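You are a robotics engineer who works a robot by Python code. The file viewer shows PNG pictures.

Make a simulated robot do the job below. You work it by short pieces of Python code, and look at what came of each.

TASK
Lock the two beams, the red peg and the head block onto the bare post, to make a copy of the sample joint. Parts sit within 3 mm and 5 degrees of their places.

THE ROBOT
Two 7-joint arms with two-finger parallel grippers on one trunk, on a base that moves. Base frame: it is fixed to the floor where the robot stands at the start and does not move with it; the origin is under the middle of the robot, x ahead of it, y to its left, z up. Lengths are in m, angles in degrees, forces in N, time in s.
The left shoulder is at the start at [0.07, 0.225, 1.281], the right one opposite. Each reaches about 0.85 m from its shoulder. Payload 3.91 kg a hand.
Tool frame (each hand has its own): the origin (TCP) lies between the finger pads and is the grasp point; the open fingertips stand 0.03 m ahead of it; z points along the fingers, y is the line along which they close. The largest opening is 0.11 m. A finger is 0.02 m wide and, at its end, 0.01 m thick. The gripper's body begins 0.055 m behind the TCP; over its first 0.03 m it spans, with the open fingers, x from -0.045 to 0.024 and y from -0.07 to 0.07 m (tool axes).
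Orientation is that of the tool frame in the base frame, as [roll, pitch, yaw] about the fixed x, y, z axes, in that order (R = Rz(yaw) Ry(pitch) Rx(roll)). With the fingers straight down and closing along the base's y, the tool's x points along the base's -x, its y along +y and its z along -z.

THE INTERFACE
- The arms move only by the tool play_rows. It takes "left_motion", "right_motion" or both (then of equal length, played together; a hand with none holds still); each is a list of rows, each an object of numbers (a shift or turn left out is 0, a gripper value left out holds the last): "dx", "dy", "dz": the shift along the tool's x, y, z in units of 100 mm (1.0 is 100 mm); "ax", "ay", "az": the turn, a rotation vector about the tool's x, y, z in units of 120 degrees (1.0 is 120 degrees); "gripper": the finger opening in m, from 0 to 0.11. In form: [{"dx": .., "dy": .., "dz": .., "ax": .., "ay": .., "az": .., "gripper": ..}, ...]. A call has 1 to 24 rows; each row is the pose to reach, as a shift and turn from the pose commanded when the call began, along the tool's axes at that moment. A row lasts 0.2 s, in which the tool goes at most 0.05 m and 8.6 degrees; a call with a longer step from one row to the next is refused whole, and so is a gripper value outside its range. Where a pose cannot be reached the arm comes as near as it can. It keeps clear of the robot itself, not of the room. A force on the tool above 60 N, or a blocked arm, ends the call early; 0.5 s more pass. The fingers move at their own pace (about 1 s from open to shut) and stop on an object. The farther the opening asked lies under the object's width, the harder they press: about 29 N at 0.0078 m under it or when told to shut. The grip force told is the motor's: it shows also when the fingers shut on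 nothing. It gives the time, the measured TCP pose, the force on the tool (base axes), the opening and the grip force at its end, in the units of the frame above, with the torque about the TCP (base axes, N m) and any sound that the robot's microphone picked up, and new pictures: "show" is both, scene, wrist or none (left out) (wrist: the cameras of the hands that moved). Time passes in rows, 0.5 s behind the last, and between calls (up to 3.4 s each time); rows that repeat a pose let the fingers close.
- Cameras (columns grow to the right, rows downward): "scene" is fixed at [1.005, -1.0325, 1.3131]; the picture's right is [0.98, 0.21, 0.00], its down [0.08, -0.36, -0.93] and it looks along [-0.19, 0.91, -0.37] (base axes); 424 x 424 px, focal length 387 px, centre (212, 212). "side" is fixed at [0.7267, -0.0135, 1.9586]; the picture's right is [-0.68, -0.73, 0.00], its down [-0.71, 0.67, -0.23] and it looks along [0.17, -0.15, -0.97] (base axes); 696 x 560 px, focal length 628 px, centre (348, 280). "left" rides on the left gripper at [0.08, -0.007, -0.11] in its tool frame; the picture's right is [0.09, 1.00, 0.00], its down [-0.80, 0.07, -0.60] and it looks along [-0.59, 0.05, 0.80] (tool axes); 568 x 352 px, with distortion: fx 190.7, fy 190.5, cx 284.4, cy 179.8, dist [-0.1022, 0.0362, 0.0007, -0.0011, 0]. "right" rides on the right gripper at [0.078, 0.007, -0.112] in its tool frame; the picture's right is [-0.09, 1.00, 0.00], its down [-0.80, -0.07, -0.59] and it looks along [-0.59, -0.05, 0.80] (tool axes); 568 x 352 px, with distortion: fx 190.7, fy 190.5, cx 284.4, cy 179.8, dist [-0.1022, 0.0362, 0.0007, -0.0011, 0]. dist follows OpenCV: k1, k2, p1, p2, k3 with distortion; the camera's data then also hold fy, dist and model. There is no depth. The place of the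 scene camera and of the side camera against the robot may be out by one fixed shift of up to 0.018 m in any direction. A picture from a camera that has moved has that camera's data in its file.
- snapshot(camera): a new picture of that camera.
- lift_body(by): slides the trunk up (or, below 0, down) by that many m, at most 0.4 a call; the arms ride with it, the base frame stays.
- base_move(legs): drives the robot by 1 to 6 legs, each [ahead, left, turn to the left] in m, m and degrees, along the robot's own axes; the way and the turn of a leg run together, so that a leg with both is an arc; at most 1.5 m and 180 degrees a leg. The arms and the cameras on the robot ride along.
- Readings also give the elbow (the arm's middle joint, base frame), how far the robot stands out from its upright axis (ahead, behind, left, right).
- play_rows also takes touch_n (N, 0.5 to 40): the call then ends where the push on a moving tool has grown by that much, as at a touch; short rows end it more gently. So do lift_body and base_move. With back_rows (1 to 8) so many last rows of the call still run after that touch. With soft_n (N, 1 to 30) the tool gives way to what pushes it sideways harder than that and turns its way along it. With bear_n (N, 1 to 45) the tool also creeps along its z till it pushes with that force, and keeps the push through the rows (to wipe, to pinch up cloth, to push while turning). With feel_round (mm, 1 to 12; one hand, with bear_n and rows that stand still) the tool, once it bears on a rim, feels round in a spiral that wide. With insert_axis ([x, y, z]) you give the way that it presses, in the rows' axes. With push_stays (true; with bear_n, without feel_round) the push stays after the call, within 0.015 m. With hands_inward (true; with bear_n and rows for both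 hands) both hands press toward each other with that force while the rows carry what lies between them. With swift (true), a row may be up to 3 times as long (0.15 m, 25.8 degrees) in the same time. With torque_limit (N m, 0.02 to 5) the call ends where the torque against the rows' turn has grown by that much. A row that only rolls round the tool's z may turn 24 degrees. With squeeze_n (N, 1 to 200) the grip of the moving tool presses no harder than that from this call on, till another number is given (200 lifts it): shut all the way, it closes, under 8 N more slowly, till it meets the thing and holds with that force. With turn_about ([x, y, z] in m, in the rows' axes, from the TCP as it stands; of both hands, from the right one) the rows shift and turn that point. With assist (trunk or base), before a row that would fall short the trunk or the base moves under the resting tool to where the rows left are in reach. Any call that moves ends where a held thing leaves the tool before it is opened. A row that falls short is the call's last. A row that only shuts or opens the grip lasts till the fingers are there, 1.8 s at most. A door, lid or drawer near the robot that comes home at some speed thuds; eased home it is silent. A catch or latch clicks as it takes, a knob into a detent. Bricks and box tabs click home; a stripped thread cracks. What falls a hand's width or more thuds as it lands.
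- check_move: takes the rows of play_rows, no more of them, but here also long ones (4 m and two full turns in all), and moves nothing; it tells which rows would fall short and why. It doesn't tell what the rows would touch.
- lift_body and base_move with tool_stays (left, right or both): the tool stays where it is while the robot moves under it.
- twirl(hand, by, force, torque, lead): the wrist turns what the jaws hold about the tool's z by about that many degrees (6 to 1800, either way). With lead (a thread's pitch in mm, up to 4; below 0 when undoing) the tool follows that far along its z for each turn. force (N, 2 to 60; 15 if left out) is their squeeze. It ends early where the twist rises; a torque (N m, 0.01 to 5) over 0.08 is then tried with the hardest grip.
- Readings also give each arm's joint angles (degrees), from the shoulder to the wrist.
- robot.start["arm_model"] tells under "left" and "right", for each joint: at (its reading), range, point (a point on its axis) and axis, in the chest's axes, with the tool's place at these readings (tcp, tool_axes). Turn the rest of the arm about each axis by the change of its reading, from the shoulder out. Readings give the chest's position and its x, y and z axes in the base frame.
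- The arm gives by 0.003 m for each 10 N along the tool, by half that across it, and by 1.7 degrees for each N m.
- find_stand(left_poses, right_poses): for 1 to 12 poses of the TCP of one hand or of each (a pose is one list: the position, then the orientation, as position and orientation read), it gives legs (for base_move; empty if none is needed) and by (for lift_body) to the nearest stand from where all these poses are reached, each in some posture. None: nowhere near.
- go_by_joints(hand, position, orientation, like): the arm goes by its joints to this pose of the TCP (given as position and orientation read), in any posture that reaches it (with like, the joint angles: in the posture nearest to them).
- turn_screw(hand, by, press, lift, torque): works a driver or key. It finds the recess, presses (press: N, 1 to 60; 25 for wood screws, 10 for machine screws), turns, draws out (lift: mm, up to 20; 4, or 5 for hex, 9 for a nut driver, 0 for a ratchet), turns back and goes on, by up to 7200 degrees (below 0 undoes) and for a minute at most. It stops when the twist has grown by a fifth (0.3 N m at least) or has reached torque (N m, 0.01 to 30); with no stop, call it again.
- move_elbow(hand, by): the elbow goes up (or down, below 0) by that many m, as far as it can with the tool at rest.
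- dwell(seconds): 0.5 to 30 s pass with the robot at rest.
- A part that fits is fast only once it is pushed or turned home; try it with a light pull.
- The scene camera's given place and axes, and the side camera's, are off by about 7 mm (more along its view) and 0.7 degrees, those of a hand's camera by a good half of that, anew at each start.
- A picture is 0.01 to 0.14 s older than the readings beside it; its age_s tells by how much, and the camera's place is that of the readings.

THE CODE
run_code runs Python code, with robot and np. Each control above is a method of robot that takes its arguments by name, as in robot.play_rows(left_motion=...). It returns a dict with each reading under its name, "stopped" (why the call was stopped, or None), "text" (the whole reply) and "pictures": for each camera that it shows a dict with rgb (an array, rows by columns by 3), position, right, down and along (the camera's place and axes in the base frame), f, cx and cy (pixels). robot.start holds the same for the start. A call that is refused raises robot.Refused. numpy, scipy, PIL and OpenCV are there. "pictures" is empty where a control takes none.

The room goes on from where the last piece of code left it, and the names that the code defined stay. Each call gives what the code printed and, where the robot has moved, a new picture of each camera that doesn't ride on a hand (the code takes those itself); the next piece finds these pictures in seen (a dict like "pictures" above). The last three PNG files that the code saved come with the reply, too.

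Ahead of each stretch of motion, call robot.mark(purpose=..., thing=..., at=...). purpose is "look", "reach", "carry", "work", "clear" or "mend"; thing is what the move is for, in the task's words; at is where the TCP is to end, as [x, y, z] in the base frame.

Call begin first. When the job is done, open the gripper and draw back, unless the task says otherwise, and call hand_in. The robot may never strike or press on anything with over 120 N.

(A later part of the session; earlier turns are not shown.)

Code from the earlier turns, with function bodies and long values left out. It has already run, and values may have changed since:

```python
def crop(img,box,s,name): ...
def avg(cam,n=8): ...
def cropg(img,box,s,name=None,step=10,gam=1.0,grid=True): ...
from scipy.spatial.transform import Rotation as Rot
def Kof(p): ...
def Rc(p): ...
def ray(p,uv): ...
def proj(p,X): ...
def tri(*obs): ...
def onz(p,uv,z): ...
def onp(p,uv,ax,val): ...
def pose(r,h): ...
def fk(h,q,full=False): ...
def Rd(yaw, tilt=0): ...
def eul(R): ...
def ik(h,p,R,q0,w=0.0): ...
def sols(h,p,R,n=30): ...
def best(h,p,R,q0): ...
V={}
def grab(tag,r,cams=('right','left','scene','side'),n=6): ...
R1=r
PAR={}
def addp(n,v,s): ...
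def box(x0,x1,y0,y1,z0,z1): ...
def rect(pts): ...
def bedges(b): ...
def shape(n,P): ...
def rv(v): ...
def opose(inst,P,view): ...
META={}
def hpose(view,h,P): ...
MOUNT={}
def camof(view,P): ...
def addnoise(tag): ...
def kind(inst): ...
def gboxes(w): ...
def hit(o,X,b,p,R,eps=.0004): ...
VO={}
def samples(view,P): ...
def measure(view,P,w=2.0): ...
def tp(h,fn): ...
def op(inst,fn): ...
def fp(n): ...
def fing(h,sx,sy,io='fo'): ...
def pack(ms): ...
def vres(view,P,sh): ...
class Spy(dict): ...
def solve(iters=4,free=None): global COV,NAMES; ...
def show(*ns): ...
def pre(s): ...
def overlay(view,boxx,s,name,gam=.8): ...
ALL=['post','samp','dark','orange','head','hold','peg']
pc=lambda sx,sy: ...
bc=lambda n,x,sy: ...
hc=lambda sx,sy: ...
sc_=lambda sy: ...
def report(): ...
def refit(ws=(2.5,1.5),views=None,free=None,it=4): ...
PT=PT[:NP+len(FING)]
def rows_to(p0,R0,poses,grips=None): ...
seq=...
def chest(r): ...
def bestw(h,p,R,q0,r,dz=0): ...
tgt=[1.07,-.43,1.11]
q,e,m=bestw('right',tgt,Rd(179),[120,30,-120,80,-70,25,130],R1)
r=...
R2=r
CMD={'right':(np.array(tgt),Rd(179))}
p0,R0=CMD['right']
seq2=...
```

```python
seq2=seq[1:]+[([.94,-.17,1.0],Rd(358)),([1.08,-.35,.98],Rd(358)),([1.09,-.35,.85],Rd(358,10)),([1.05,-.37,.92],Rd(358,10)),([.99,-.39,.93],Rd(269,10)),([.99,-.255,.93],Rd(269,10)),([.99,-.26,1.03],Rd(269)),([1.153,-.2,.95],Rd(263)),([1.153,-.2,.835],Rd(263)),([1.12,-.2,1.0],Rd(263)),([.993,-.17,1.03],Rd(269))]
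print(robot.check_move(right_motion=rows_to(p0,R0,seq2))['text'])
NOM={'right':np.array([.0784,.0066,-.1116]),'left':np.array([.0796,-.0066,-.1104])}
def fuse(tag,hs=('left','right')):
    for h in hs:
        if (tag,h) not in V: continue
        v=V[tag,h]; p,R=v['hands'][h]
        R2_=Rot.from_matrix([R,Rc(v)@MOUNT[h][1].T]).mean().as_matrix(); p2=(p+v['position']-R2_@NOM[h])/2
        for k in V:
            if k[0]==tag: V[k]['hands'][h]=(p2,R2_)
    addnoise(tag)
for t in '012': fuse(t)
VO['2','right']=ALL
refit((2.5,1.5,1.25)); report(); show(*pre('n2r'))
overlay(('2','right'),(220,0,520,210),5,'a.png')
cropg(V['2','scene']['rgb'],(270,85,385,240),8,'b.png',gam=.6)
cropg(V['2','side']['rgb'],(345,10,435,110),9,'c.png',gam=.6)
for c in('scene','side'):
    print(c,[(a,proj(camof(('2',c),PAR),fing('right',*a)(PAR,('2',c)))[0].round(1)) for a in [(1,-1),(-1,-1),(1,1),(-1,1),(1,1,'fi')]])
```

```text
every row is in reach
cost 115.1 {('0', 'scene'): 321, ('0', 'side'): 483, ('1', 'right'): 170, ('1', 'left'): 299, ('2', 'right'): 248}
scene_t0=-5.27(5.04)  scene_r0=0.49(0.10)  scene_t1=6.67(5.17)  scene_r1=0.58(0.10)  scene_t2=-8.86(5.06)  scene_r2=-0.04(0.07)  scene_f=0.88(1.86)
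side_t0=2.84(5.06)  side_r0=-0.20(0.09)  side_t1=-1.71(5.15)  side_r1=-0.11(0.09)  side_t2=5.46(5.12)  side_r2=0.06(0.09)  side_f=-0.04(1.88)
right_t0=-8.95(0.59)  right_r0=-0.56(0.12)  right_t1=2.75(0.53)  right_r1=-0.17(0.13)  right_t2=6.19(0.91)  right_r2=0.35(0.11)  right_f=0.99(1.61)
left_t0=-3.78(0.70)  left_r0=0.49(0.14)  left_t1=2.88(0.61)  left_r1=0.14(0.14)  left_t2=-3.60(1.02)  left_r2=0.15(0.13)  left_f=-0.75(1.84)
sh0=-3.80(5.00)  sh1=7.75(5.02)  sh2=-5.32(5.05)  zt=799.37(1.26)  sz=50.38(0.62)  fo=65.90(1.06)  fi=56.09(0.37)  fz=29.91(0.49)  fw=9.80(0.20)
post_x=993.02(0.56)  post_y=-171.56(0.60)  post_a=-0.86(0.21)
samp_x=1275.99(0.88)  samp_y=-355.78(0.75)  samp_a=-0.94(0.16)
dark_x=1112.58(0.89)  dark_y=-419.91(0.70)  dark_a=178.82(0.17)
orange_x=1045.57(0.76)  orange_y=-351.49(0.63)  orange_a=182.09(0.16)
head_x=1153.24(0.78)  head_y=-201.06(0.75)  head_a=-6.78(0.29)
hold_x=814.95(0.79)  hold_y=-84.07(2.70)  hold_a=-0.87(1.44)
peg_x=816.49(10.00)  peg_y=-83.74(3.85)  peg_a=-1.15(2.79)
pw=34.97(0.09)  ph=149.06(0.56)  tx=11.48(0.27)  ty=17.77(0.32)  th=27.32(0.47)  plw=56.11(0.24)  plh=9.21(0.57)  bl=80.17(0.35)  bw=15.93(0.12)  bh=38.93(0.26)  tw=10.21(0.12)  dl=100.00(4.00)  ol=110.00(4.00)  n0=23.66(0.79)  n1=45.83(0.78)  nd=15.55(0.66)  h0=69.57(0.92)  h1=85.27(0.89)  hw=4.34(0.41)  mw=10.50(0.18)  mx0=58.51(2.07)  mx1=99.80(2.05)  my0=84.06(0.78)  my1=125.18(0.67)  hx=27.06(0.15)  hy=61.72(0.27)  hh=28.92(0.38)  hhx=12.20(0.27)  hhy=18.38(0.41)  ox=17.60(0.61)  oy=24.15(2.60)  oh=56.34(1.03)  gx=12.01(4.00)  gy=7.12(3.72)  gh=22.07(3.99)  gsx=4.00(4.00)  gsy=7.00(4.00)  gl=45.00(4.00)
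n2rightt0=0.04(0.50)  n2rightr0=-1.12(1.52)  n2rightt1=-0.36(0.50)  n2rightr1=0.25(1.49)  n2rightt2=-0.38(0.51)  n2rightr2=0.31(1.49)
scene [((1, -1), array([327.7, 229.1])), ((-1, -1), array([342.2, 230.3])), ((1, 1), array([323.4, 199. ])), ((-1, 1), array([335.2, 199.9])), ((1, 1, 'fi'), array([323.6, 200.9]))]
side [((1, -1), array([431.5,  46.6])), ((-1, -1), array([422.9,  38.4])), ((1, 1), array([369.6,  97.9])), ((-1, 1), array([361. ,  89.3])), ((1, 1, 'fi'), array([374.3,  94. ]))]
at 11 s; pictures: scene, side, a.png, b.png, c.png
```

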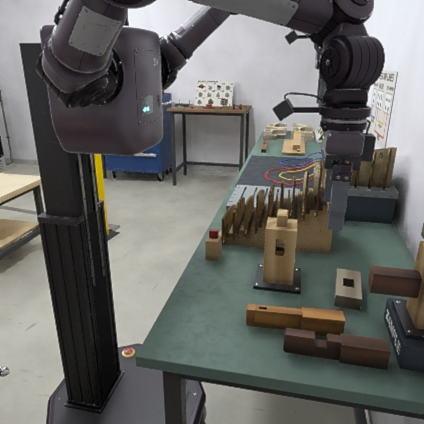

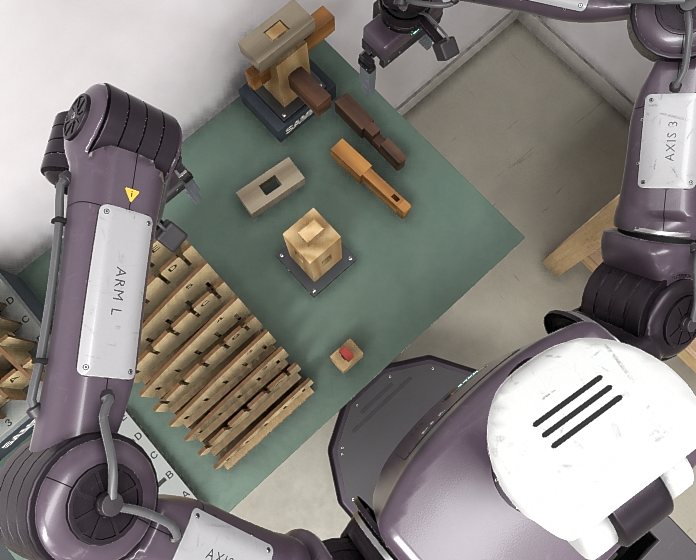

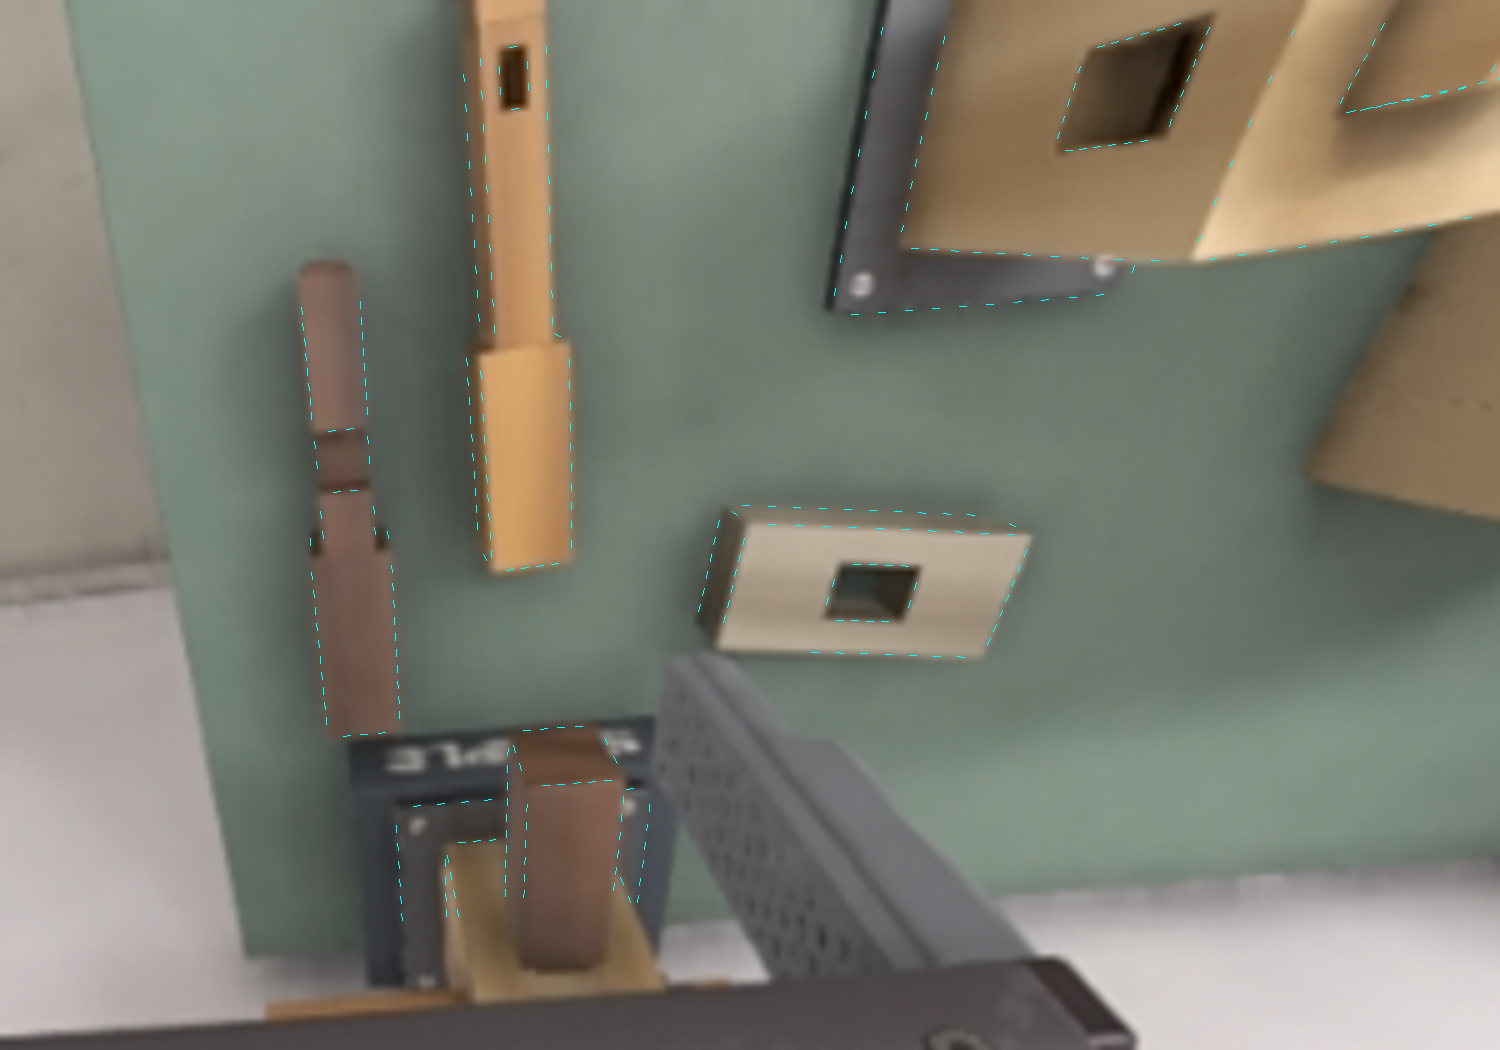

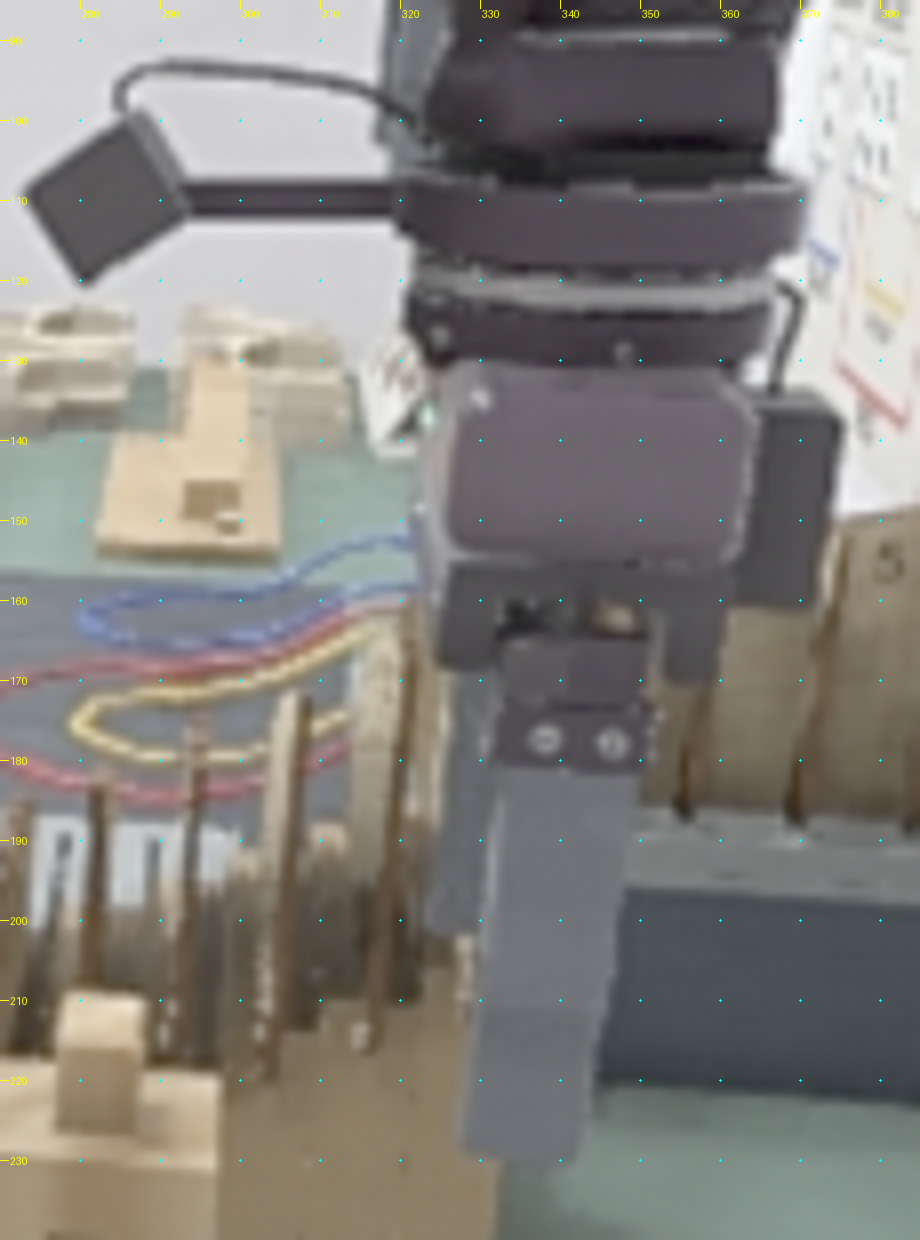

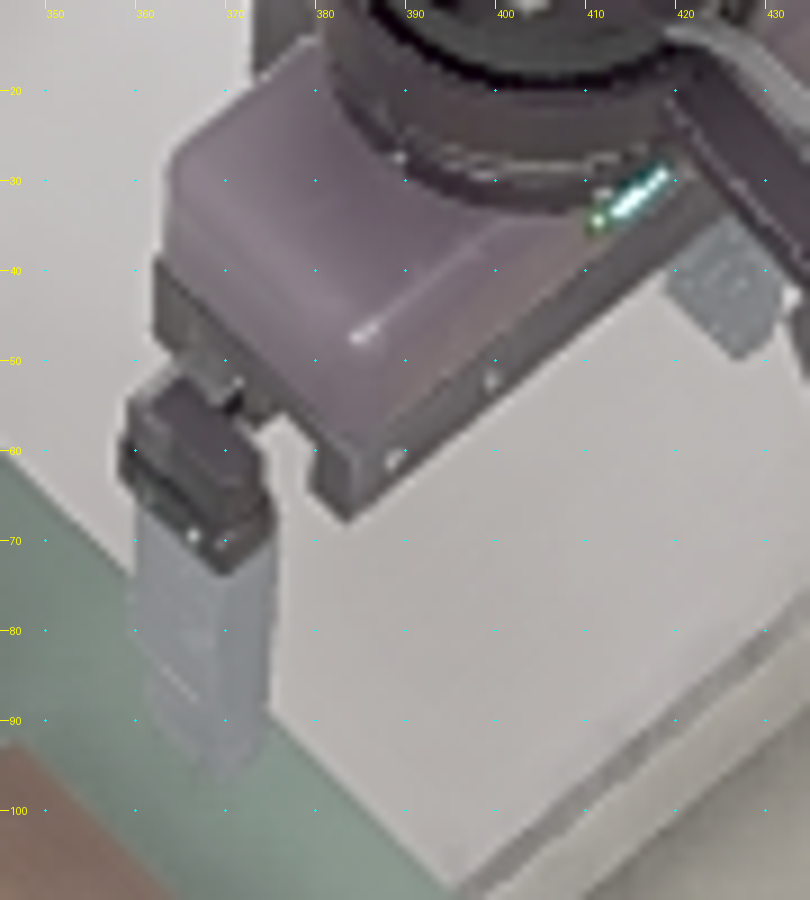

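```python
PT+=[(('2','scene'),fing('right',1,-1),(327.7,229.2),.4),(('2','scene'),fing('right',-1,-1),(342.2,230.4),.4),(('2','side'),fing('right',-1,1),(361,89.3),.7),(('2','side'),fing('right',1,-1,'fi'),(427.2,50.6),.5),(('2','side'),fing('right',-1,-1,'fi'),(418.4,42.2),.5)]
p,R=hpose(('2','side'),'right',PAR); cs=camof(('2','side'),PAR)
print('rail corner',R.T@(onz(cs,(383.5,68),p[2]+.055)-p),'box',R.T@(onz(cs,(373,19),p[2]+.07)-p))
from scipy.interpolate import PchipInterpolator, BSpline
from scipy.spatial.transform import Slerp
def curve(ctrl,n=400):
    ctrl=np.array(ctrl,float); k=min(3,len(ctrl)-1); kn=np.r_[[0]*k,np.linspace(0,1,len(ctrl)-k+1),[1]*k]
    return BSpline(kn,ctrl,k)(np.linspace(0,1,n))
def plan(ctrl,v=.035,w=8.0,nmin=2,ramp=2.5,nmax=24):
    # ctrl: rows of x,y,z,yaw,tilt
    C=curve(ctrl); d=np.maximum(np.linalg.norm(np.diff(C[:,:3],axis=0),axis=1)/v,np.linalg.norm(np.diff(C[:,3:],axis=0),axis=1)/w)+1e-9
    s=np.r_[0,np.cumsum(d)]
    for n in range(nmin,200):
        k=np.arange(n)+.5; sp=np.minimum(1,np.minimum(k+.3,n-k+.3)/ramp)
        if sp.sum()>=s[-1]: break
    u=np.cumsum(sp)/sp.sum()*s[-1]
    Q=np.stack([np.interp(u,s,C[:,j]) for j in range(5)],1)
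    return [(q[:3],Rd(q[3],q[4])) for q in Q]
LAST=R2
def brief(r,h):
    print(h,'t',r['time'],'p',r[h+'_position'],'o',r[h+'_orientation'],'F',r[h+'_ft_force'],'T',r[h+'_ft_torque'],'w',r[h+'_grip_width'],'g',r[h+'_grasp_force'],'\n   q',r[h+'_joint angles'],'chest',r['chest position'],'stopped:',r['stopped'])
    ex=[l for l in r['text'].split('\n') if not l.startswith(('left_','right_','time','trunk tr','robot x','stands','chest'))]
    if ex: print('  ',ex)
def play(h,poses,grips=None,**kw):
    global LAST
    p0,R0=CMD[h]
    if grips is not None and np.isscalar(grips): grips=[grips]*len(poses)
    r=robot.play_rows(**{h+'_motion':rows_to(p0,R0,poses,grips)},**kw); LAST=r
    CMD[h]=(np.array(poses[-1][0]),poses[-1][1])
    p,R=pose(r,h); brief(r,h)
    print('   off mm',((p-CMD[h][0])*1000).round(1),'deg',np.degrees(Rot.from_matrix(R@CMD[h][1].T).as_rotvec()).round(2))
    if r['stopped'] or 'bear_n' in kw or 'soft_n' in kw: CMD[h]=(p,R)
    return r
def cur(h,near):
    p,R=CMD[h]; yaw=np.degrees(np.arctan2(R[1,0],R[0,0])); yaw+=360*round((near-yaw)/360)
    return [*p,yaw,np.degrees(np.arcsin(R[2,0]))]
pd,Rdk=opose('dark',PAR,None); yd=np.degrees(PAR['dark_a'])
G=pd+Rdk@[-.016,0,.0425]; print(G,yd)
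robot.mark(purpose='reach',thing='dark beam',at=[float(x) for x in G])
ps=plan([cur('right',180),[G[0]-.012,G[1]-.002,1.02,yd,0],[G[0]-.004,G[1],.96,yd,0],[G[0]-.002,G[1],.905,yd,0]])
r=play('right',ps,.056)
grab('3',r,('right','scene','side')); fuse('3'); VO['3','right']=ALL
refit((2.5,1.5),views=[('3','right')]); report()
overlay(('3','right'),(140,0,440,220),4,'a.png')
cropg(V['3','scene']['rgb'],(290,180,424,380),6,'b.png',gam=.6)
```

```text
rail corner [ 0.0219  0.0541 -0.0549] box [-0.0379  0.0199 -0.07  ]
[ 1.1286 -0.4202  0.8419] 178.82049182987612
right t 13.5 p [1.1265, -0.4196, 0.9062] o [-179.9, 0.0, 179.0] F [0.1, 0.3, 0.3] T [-0.01, 0.01, 0.03] w 0.0562 g 0.1 
   q [93.0, 30.9, -123.5, 57.4, -63.3, 18.5, 120.6] chest [0.5325, -0.1041, 1.2804] stopped: None
   ["right joints allow a turn about the tool's z of: [60.0, -300.0]"]
   off mm [-0.1  0.6  1.2] deg [-0.1   0.    0.18]
cost 125.4 {('0', 'scene'): 321, ('0', 'side'): 483, ('1', 'right'): 170, ('1', 'left'): 299, ('2', 'right'): 248, ('3', 'right'): 175}
scene_t0=-5.16(5.01)  scene_r0=0.48(0.09)  scene_t1=7.09(5.11)  scene_r1=0.57(0.09)  scene_t2=-8.75(5.04)  scene_r2=-0.05(0.06)  scene_f=0.93(1.84)
side_t0=2.80(5.03)  side_r0=-0.20(0.09)  side_t1=-1.98(5.11)  side_r1=-0.11(0.08)  side_t2=5.34(5.11)  side_r2=0.05(0.08)  side_f=0.02(1.87)
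right_t0=-9.00(0.53)  right_r0=-0.57(0.10)  right_t1=2.54(0.45)  right_r1=-0.11(0.10)  right_t2=6.47(0.82)  right_r2=0.38(0.10)  right_f=1.11(1.51)
left_t0=-3.87(0.69)  left_r0=0.49(0.14)  left_t1=2.94(0.61)  left_r1=0.12(0.14)  left_t2=-3.48(1.01)  left_r2=0.12(0.12)  left_f=-0.72(1.84)
sh0=-3.69(4.99)  sh1=7.98(5.00)  sh2=-5.32(5.04)  zt=799.91(1.03)  sz=50.47(0.58)  fo=65.85(0.83)  fi=56.00(0.35)  fz=29.90(0.49)  fw=9.81(0.17)
post_x=993.08(0.48)  post_y=-171.64(0.49)  post_a=-0.84(0.20)
samp_x=1275.89(0.68)  samp_y=-355.64(0.56)  samp_a=-0.92(0.16)
dark_x=1112.62(0.73)  dark_y=-419.83(0.49)  dark_a=178.85(0.15)
orange_x=1045.55(0.55)  orange_y=-351.36(0.46)  orange_a=182.18(0.14)
head_x=1153.19(0.63)  head_y=-201.06(0.58)  head_a=-6.76(0.20)
hold_x=815.09(0.75)  hold_y=-84.18(2.68)  hold_a=-0.87(1.44)
peg_x=816.48(10.00)  peg_y=-83.86(3.84)  peg_a=-1.15(2.79)
pw=34.96(0.09)  ph=148.80(0.46)  tx=11.48(0.27)  ty=17.79(0.32)  th=27.29(0.46)  plw=56.09(0.24)  plh=9.12(0.53)  bl=80.16(0.29)  bw=15.88(0.09)  bh=38.95(0.25)  tw=10.18(0.10)  dl=100.00(4.00)  ol=110.00(4.00)  n0=23.68(0.61)  n1=45.84(0.58)  nd=15.56(0.66)  h0=69.37(0.84)  h1=85.05(0.80)  hw=4.33(0.41)  mw=10.49(0.18)  mx0=58.32(2.04)  mx1=99.61(2.02)  my0=83.90(0.73)  my1=124.90(0.59)  hx=26.93(0.12)  hy=61.61(0.21)  hh=28.83(0.30)  hhx=12.38(0.15)  hhy=18.61(0.19)  ox=17.55(0.60)  oy=24.19(2.59)  oh=56.19(0.99)  gx=12.01(4.00)  gy=7.14(3.72)  gh=22.07(3.99)  gsx=4.00(4.00)  gsy=7.00(4.00)  gl=45.00(4.00)
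at 14 s; pictures: scene, side, a.png, b.png
```

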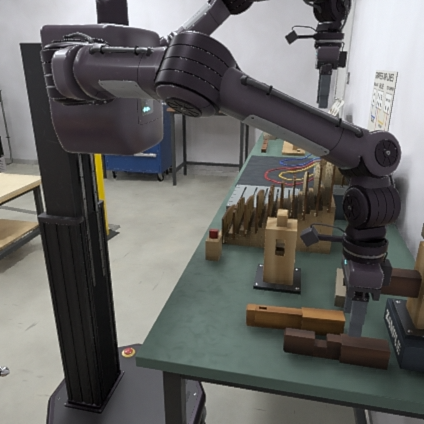

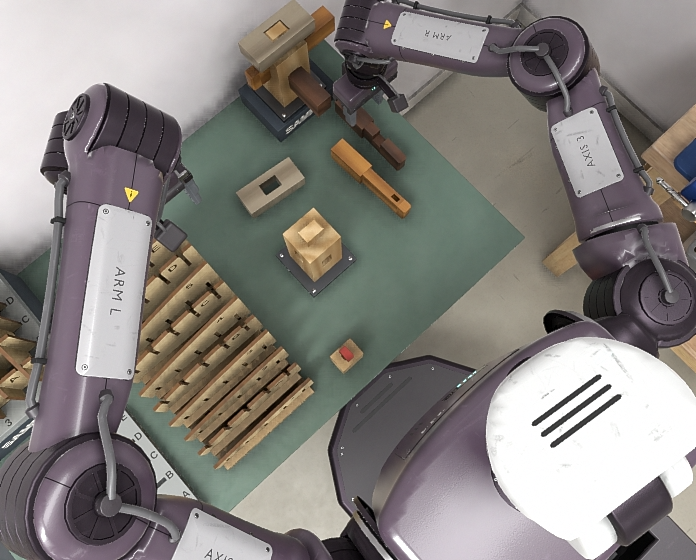

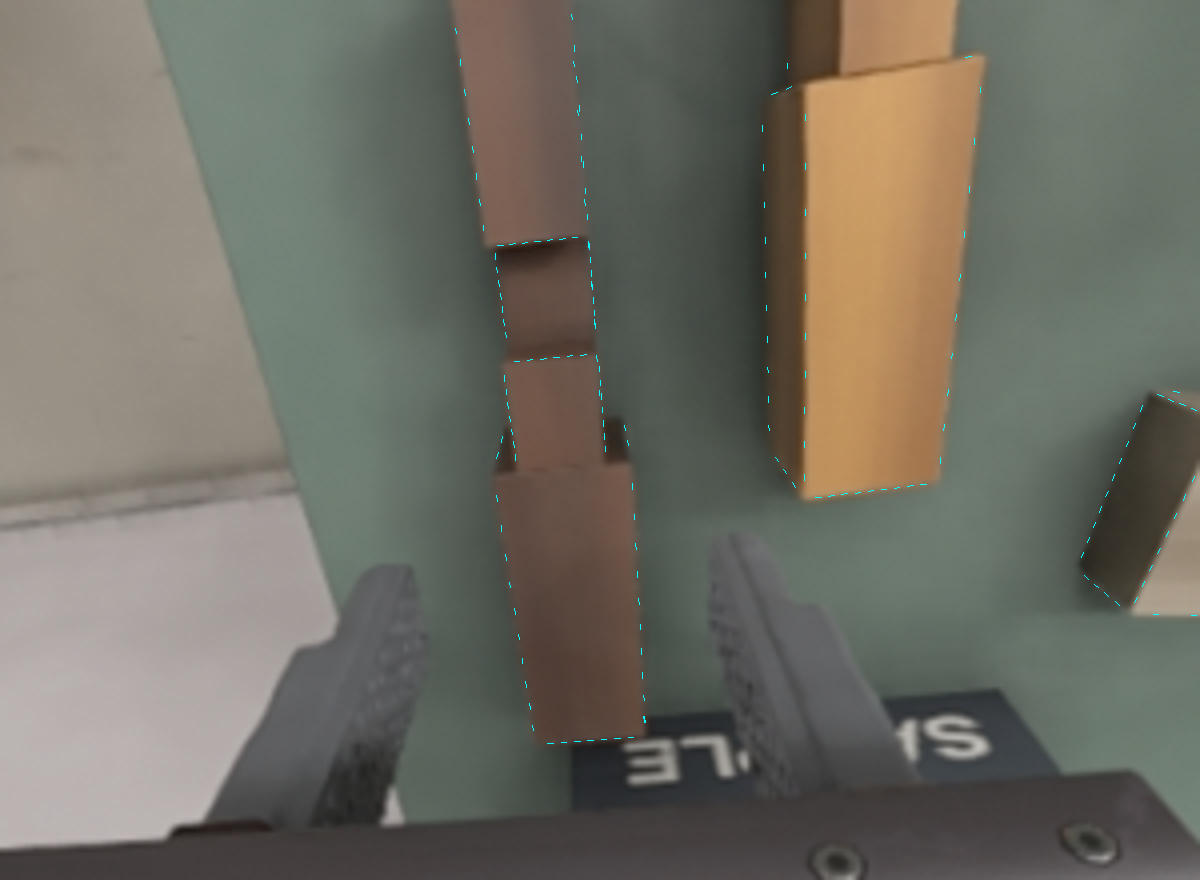

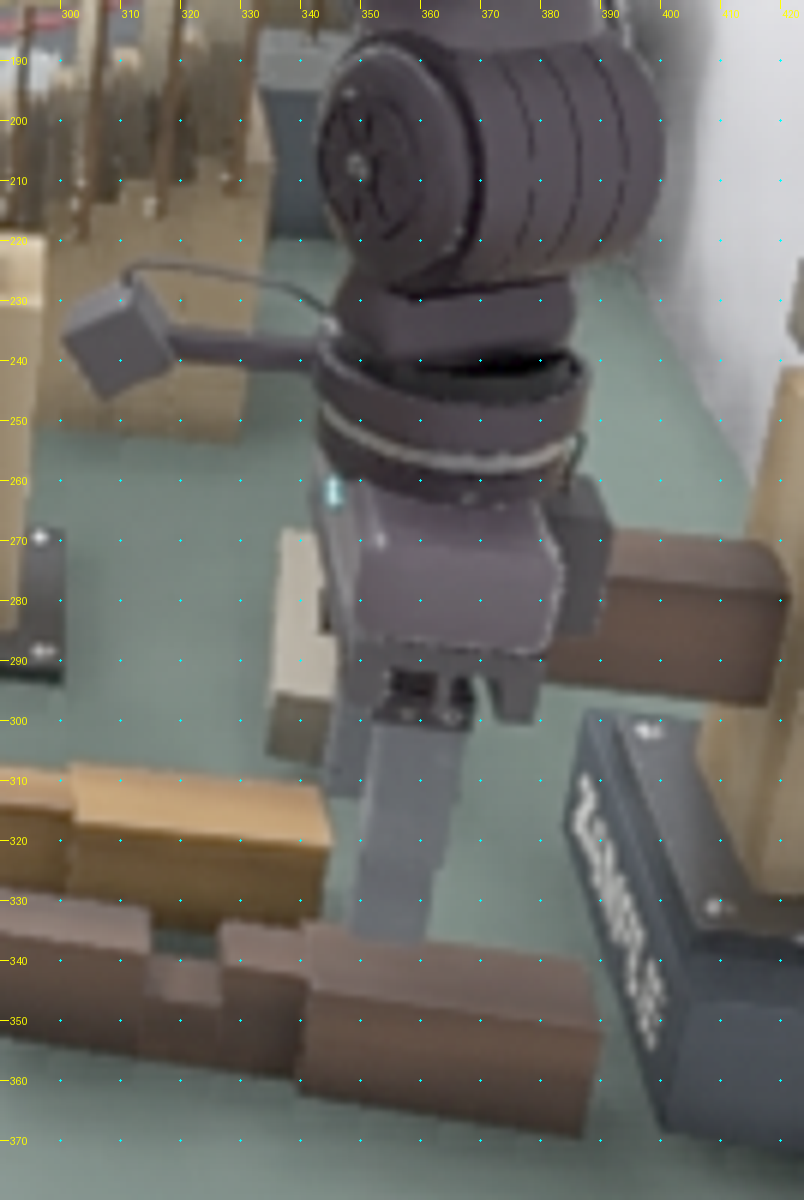

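```python
pd,Rdk=opose('dark',PAR,None); yd=np.degrees(PAR['dark_a'])
G=pd+Rdk@[-.017,0,.0415]; print(G,yd)
ps=plan([cur('right',180),[*G,yd,0]],v=.018)
n=len(ps)
r=play('right',ps+[ps[-1]]*2,[.056]*(n+1)+[0.0])
grab('4',r,('right','scene','side')); fuse('4')
cropg(V['4','right']['rgb'],(140,0,440,220),4,'a.png',gam=.7,grid=False)
cropg(V['4','scene']['rgb'],(270,220,424,380),6,'b.png',gam=.6)
```

```text
[ 1.1296 -0.4202  0.8414] 178.85452947847728
right t 16.2 p [1.1294, -0.4198, 0.8427] o [-180.0, -0.1, 179.1] F [-0.5, 0.1, 2.4] T [0.01, -0.16, -0.05] w 0.0316 g 29.0 
   q [83.9, 25.7, -123.7, 46.4, -58.1, 19.6, 118.4] chest [0.5324, -0.1039, 1.2804] stopped: None
   ["right joints allow a turn about the tool's z of: [80.0, -300.0]"]
   off mm [-0.2  0.4  1.3] deg [0.   0.1  0.25]
at 16 s; pictures: scene, side, a.png, b.png
```

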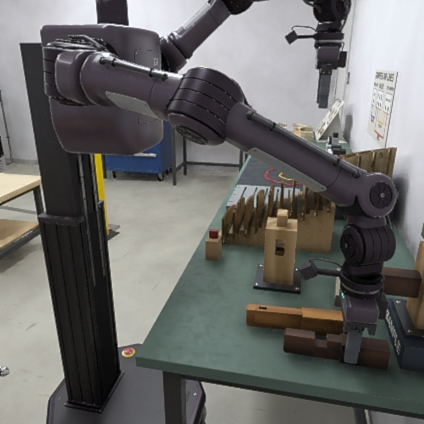

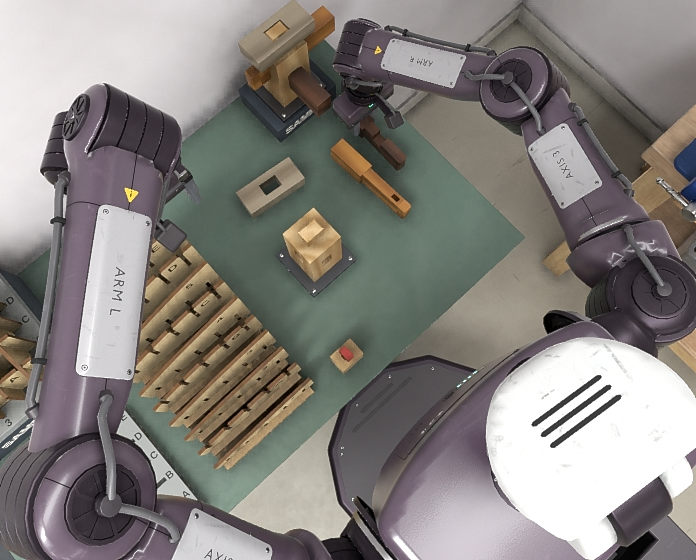

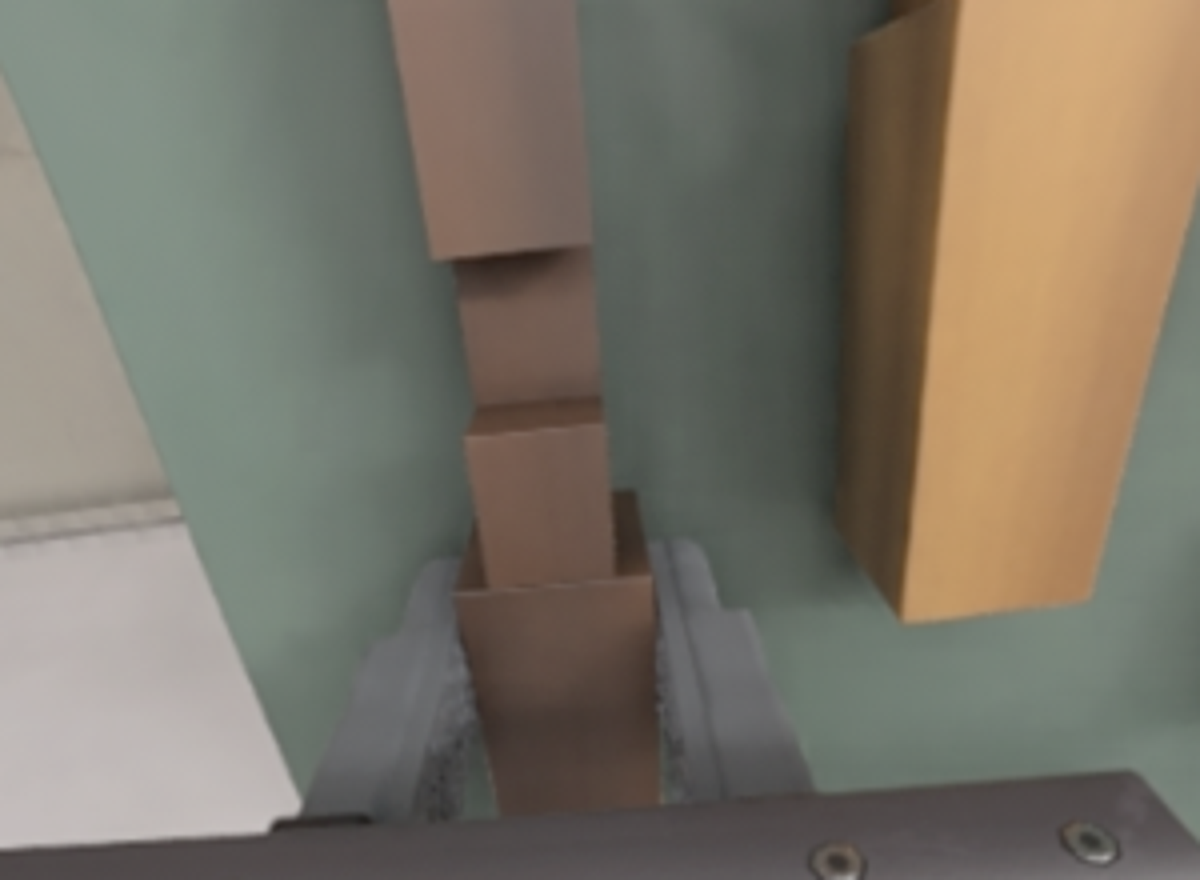

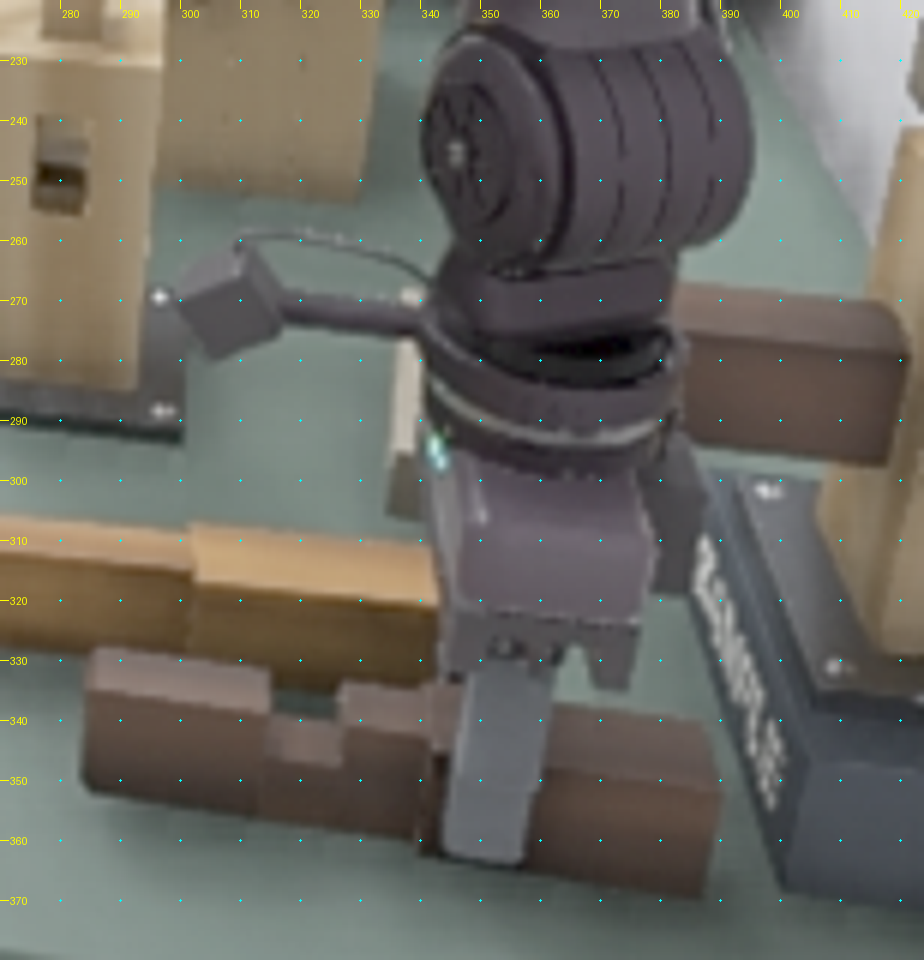

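```python
def held(inst,src,h,view):
    p,R=hpose(view,h,PAR); po,Ro=opose(src,PAR,view)
    META[inst+'_hand']=(h,R.T@(po-p),R.T@Ro)
    for i in range(3): addp(f'{inst}_t{i}',0,.001); addp(f'{inst}_r{i}',0,.01)
def intool(inst):
    h,p0,R0=META[inst+'_hand']; return p0+np.array([PAR[f'{inst}_t{i}'] for i in range(3)]),rv([PAR[f'{inst}_r{i}'] for i in range(3)])@R0
held('dark4','dark','right',('4','right'))
VO['4','right']=['dark4','orange','head','samp']
PT+=[(('4','scene'),fing('right',1,-1),(343.4,362.6),.6),(('4','scene'),fing('right',-1,-1),(357,364.3),.6)]
refit((2,1.25),views=[('4','right')]); show(*pre('dark4')); print(intool('dark4'))
def surf(b,d=.006):
    ax=[np.linspace(b[0][i],b[1][i],max(2,int((b[1][i]-b[0][i])/d)+1)) for i in range(3)]
    X=np.stack(np.meshgrid(*ax,indexing='ij'),-1).reshape(-1,3); return X[((X==b[0])|(X==b[1])).any(1)]
def handparts(w): return {'body':box(-.025,.025,-.057,.057,-.10,-.055),'box':box(-.045,0,-.025,.025,-.1,-.058),'f1':box(-.01,.01,w/2,w/2+.011,0,.03),'f2':box(-.01,.01,-w/2-.011,-w/2,0,.03),
  'g1':box(-.011,.011,w/2,w/2+.016,-.045,.005),'g2':box(-.011,.011,-w/2-.016,-w/2,-.045,.005),'c1':box(-.013,.013,w/2-.003,w/2+.016,-.06,-.04),'c2':box(-.013,.013,-w/2-.016,-w/2+.003,-.06,-.04),'wrist':box(-.036,.036,-.036,.036,-.24,-.1),'cam':box(.03,.104,-.022,.022,-.145,-.104)}
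def clear(poses,w,obst,hold=None,top=4):
    parts={k:surf(b) for k,b in handparts(w).items()}
    if hold:
        t,Rh=intool(hold); parts['held']=np.vstack([surf(b) for b in shape(kind(hold),PAR)[0]])@Rh.T+t
    O=[(n,b,*opose(n,PAR,None)) for n in obst for b in shape(kind(n),PAR)[0]]
    O+=[('slats',box(.81+.03*i,.84+.03*i,-.025,.27,.8,.90+.019*i),np.zeros(3),np.eye(3)) for i in range(11)]
    res={}
    for k,(p,R) in enumerate(poses):
        for pn,X in parts.items():
            W=X@R.T+p
            for n,b,po,Ro in O:
                Lc=(W-po)@Ro; q=np.maximum(b[0]-Lc,Lc-b[1]); d=(np.linalg.norm(np.maximum(q,0),axis=1)+np.minimum(q.max(1),0)).min()
                if d<res.get((pn,n),(9,))[0]: res[pn,n]=(d,k)
    print('clear:',[(k,round(1000*float(v[0]),1),v[1]) for k,v in sorted(res.items(),key=lambda x:x[1][0])[:top]])
def tool_for(inst,po,Ro):
    t,Rh=intool(inst); R=Ro@Rh.T; return po-R@t,R
pp,Rp=opose('post',PAR,None)
pt,Rt=tool_for('dark4',pp+Rp@[-.035-.112,0,.060],Rp); print(pt,eul(Rt))
c=cur('right',180); yp=360+np.degrees(PAR['post_a'])
A=[1.06,-.422,.915,yd+6,0]
ps1=plan([c,[c[0]-.002,c[1],c[2]+.03,yd,0],[1.11,-.421,.905,yd,0],A],v=.028)
ps2=plan([A,[.95,-.42,.925,yd+60,0],[.84,-.34,.92,yd+120,0],[.815,-.19,pt[2]+.002,yp-5,0],[*pt,yp,0]],w=8.4)
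print(len(ps1),len(ps2))
OB=['post','samp','orange','head','hold','peg']
clear(ps1,.032,OB,'dark4');clear(ps2,.032,OB,'dark4')
```

```text
cost 136.1 {('0', 'scene'): 321, ('0', 'side'): 483, ('1', 'right'): 170, ('1', 'left'): 299, ('2', 'right'): 248, ('3', 'right'): 175, ('4', 'right'): 149}
dark4_t0=0.01(0.61)  dark4_r0=-0.02(0.48)  dark4_t1=-0.41(0.41)  dark4_r1=-0.01(0.53)  dark4_t2=-0.08(0.83)  dark4_r2=0.08(0.25)
(array([0.0165, 0.0001, 0.0427]), array([[ 1.    ,  0.0054,  0.0018],
       [ 0.0054, -1.    , -0.0004],
       [ 0.0018,  0.0004, -1.    ]]))
[ 0.8296 -0.1692  0.9028] [np.float64(-179.97900339412539), np.float64(-0.10105662615236145), np.float64(-0.5262275269747032)]
6 23
clear: [(('body', 'samp'), 5.9, 0), (('wrist', 'samp'), 15.3, 0), (('g1', 'orange'), 24.4, 0), (('box', 'samp'), 26.3, 0)]
clear: [(('held', 'post'), 12.0, 22), (('held', 'orange'), 31.7, 16), (('f2', 'hold'), 37.5, 22), (('held', 'hold'), 44.8, 22)]
at 16 s; pictures: none, as the robot has not moved
```

```python
HOME_D=tool_for('dark4',pp+Rp@[-.035,0,.060],Rp)[0]
print(robot.check_move(right_motion=rows_to(*CMD['right'],ps1[1::2]+ps2[1:-2:2]))['text'])
robot.mark(purpose='carry',thing='dark beam',at=[float(x) for x in HOME_D])
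r=play('right',ps1)
if not r['stopped'] and r['right_grip_width']>.028:
    r=play('right',ps2)
    grab('5',r); fuse('5')
    cropg(V['5','scene']['rgb'],(190,190,310,300),9,'a.png',gam=.6)
    cropg(V['5','side']['rgb'],(275,200,420,345),7,'b.png',gam=.7)
    cropg(V['5','right']['rgb'],(100,0,470,220),3.5,'c.png',gam=.7,grid=False)
```

```text
every row is in reach
right t 17.7 p [1.0589, -0.4218, 0.9145] o [-180.0, 0.3, -175.5] F [0.4, -0.3, -1.2] T [-0.02, 0.0, 0.03] w 0.0316 g 29.3 
   q [99.2, 44.5, -123.6, 81.6, -63.7, 9.9, 122.5] chest [0.5312, -0.1037, 1.2748] stopped: None
   ["right joints allow a turn about the tool's z of: [60.0, -300.0]"]
   off mm [-1.1  0.2 -0.5] deg [ 0.02 -0.3  -0.35]
right t 22.7 p [0.8285, -0.1682, 0.9043] o [-179.9, 0.1, -0.9] F [-0.1, 0.5, -1.0] T [0.02, 0.01, 0.0] w 0.0316 g 29.0 
   q [94.7, 20.7, -118.5, 123.4, -64.8, -10.9, 9.6] chest [0.5307, -0.1026, 1.2769] stopped: None
   ["right joints allow a turn about the tool's z of: [160.0, -190.0]"]
   off mm [-1.1  1.   1.5] deg [ 0.1   0.1  -0.06]
at 23 s; pictures: scene, side, a.png, b.png, c.png
```

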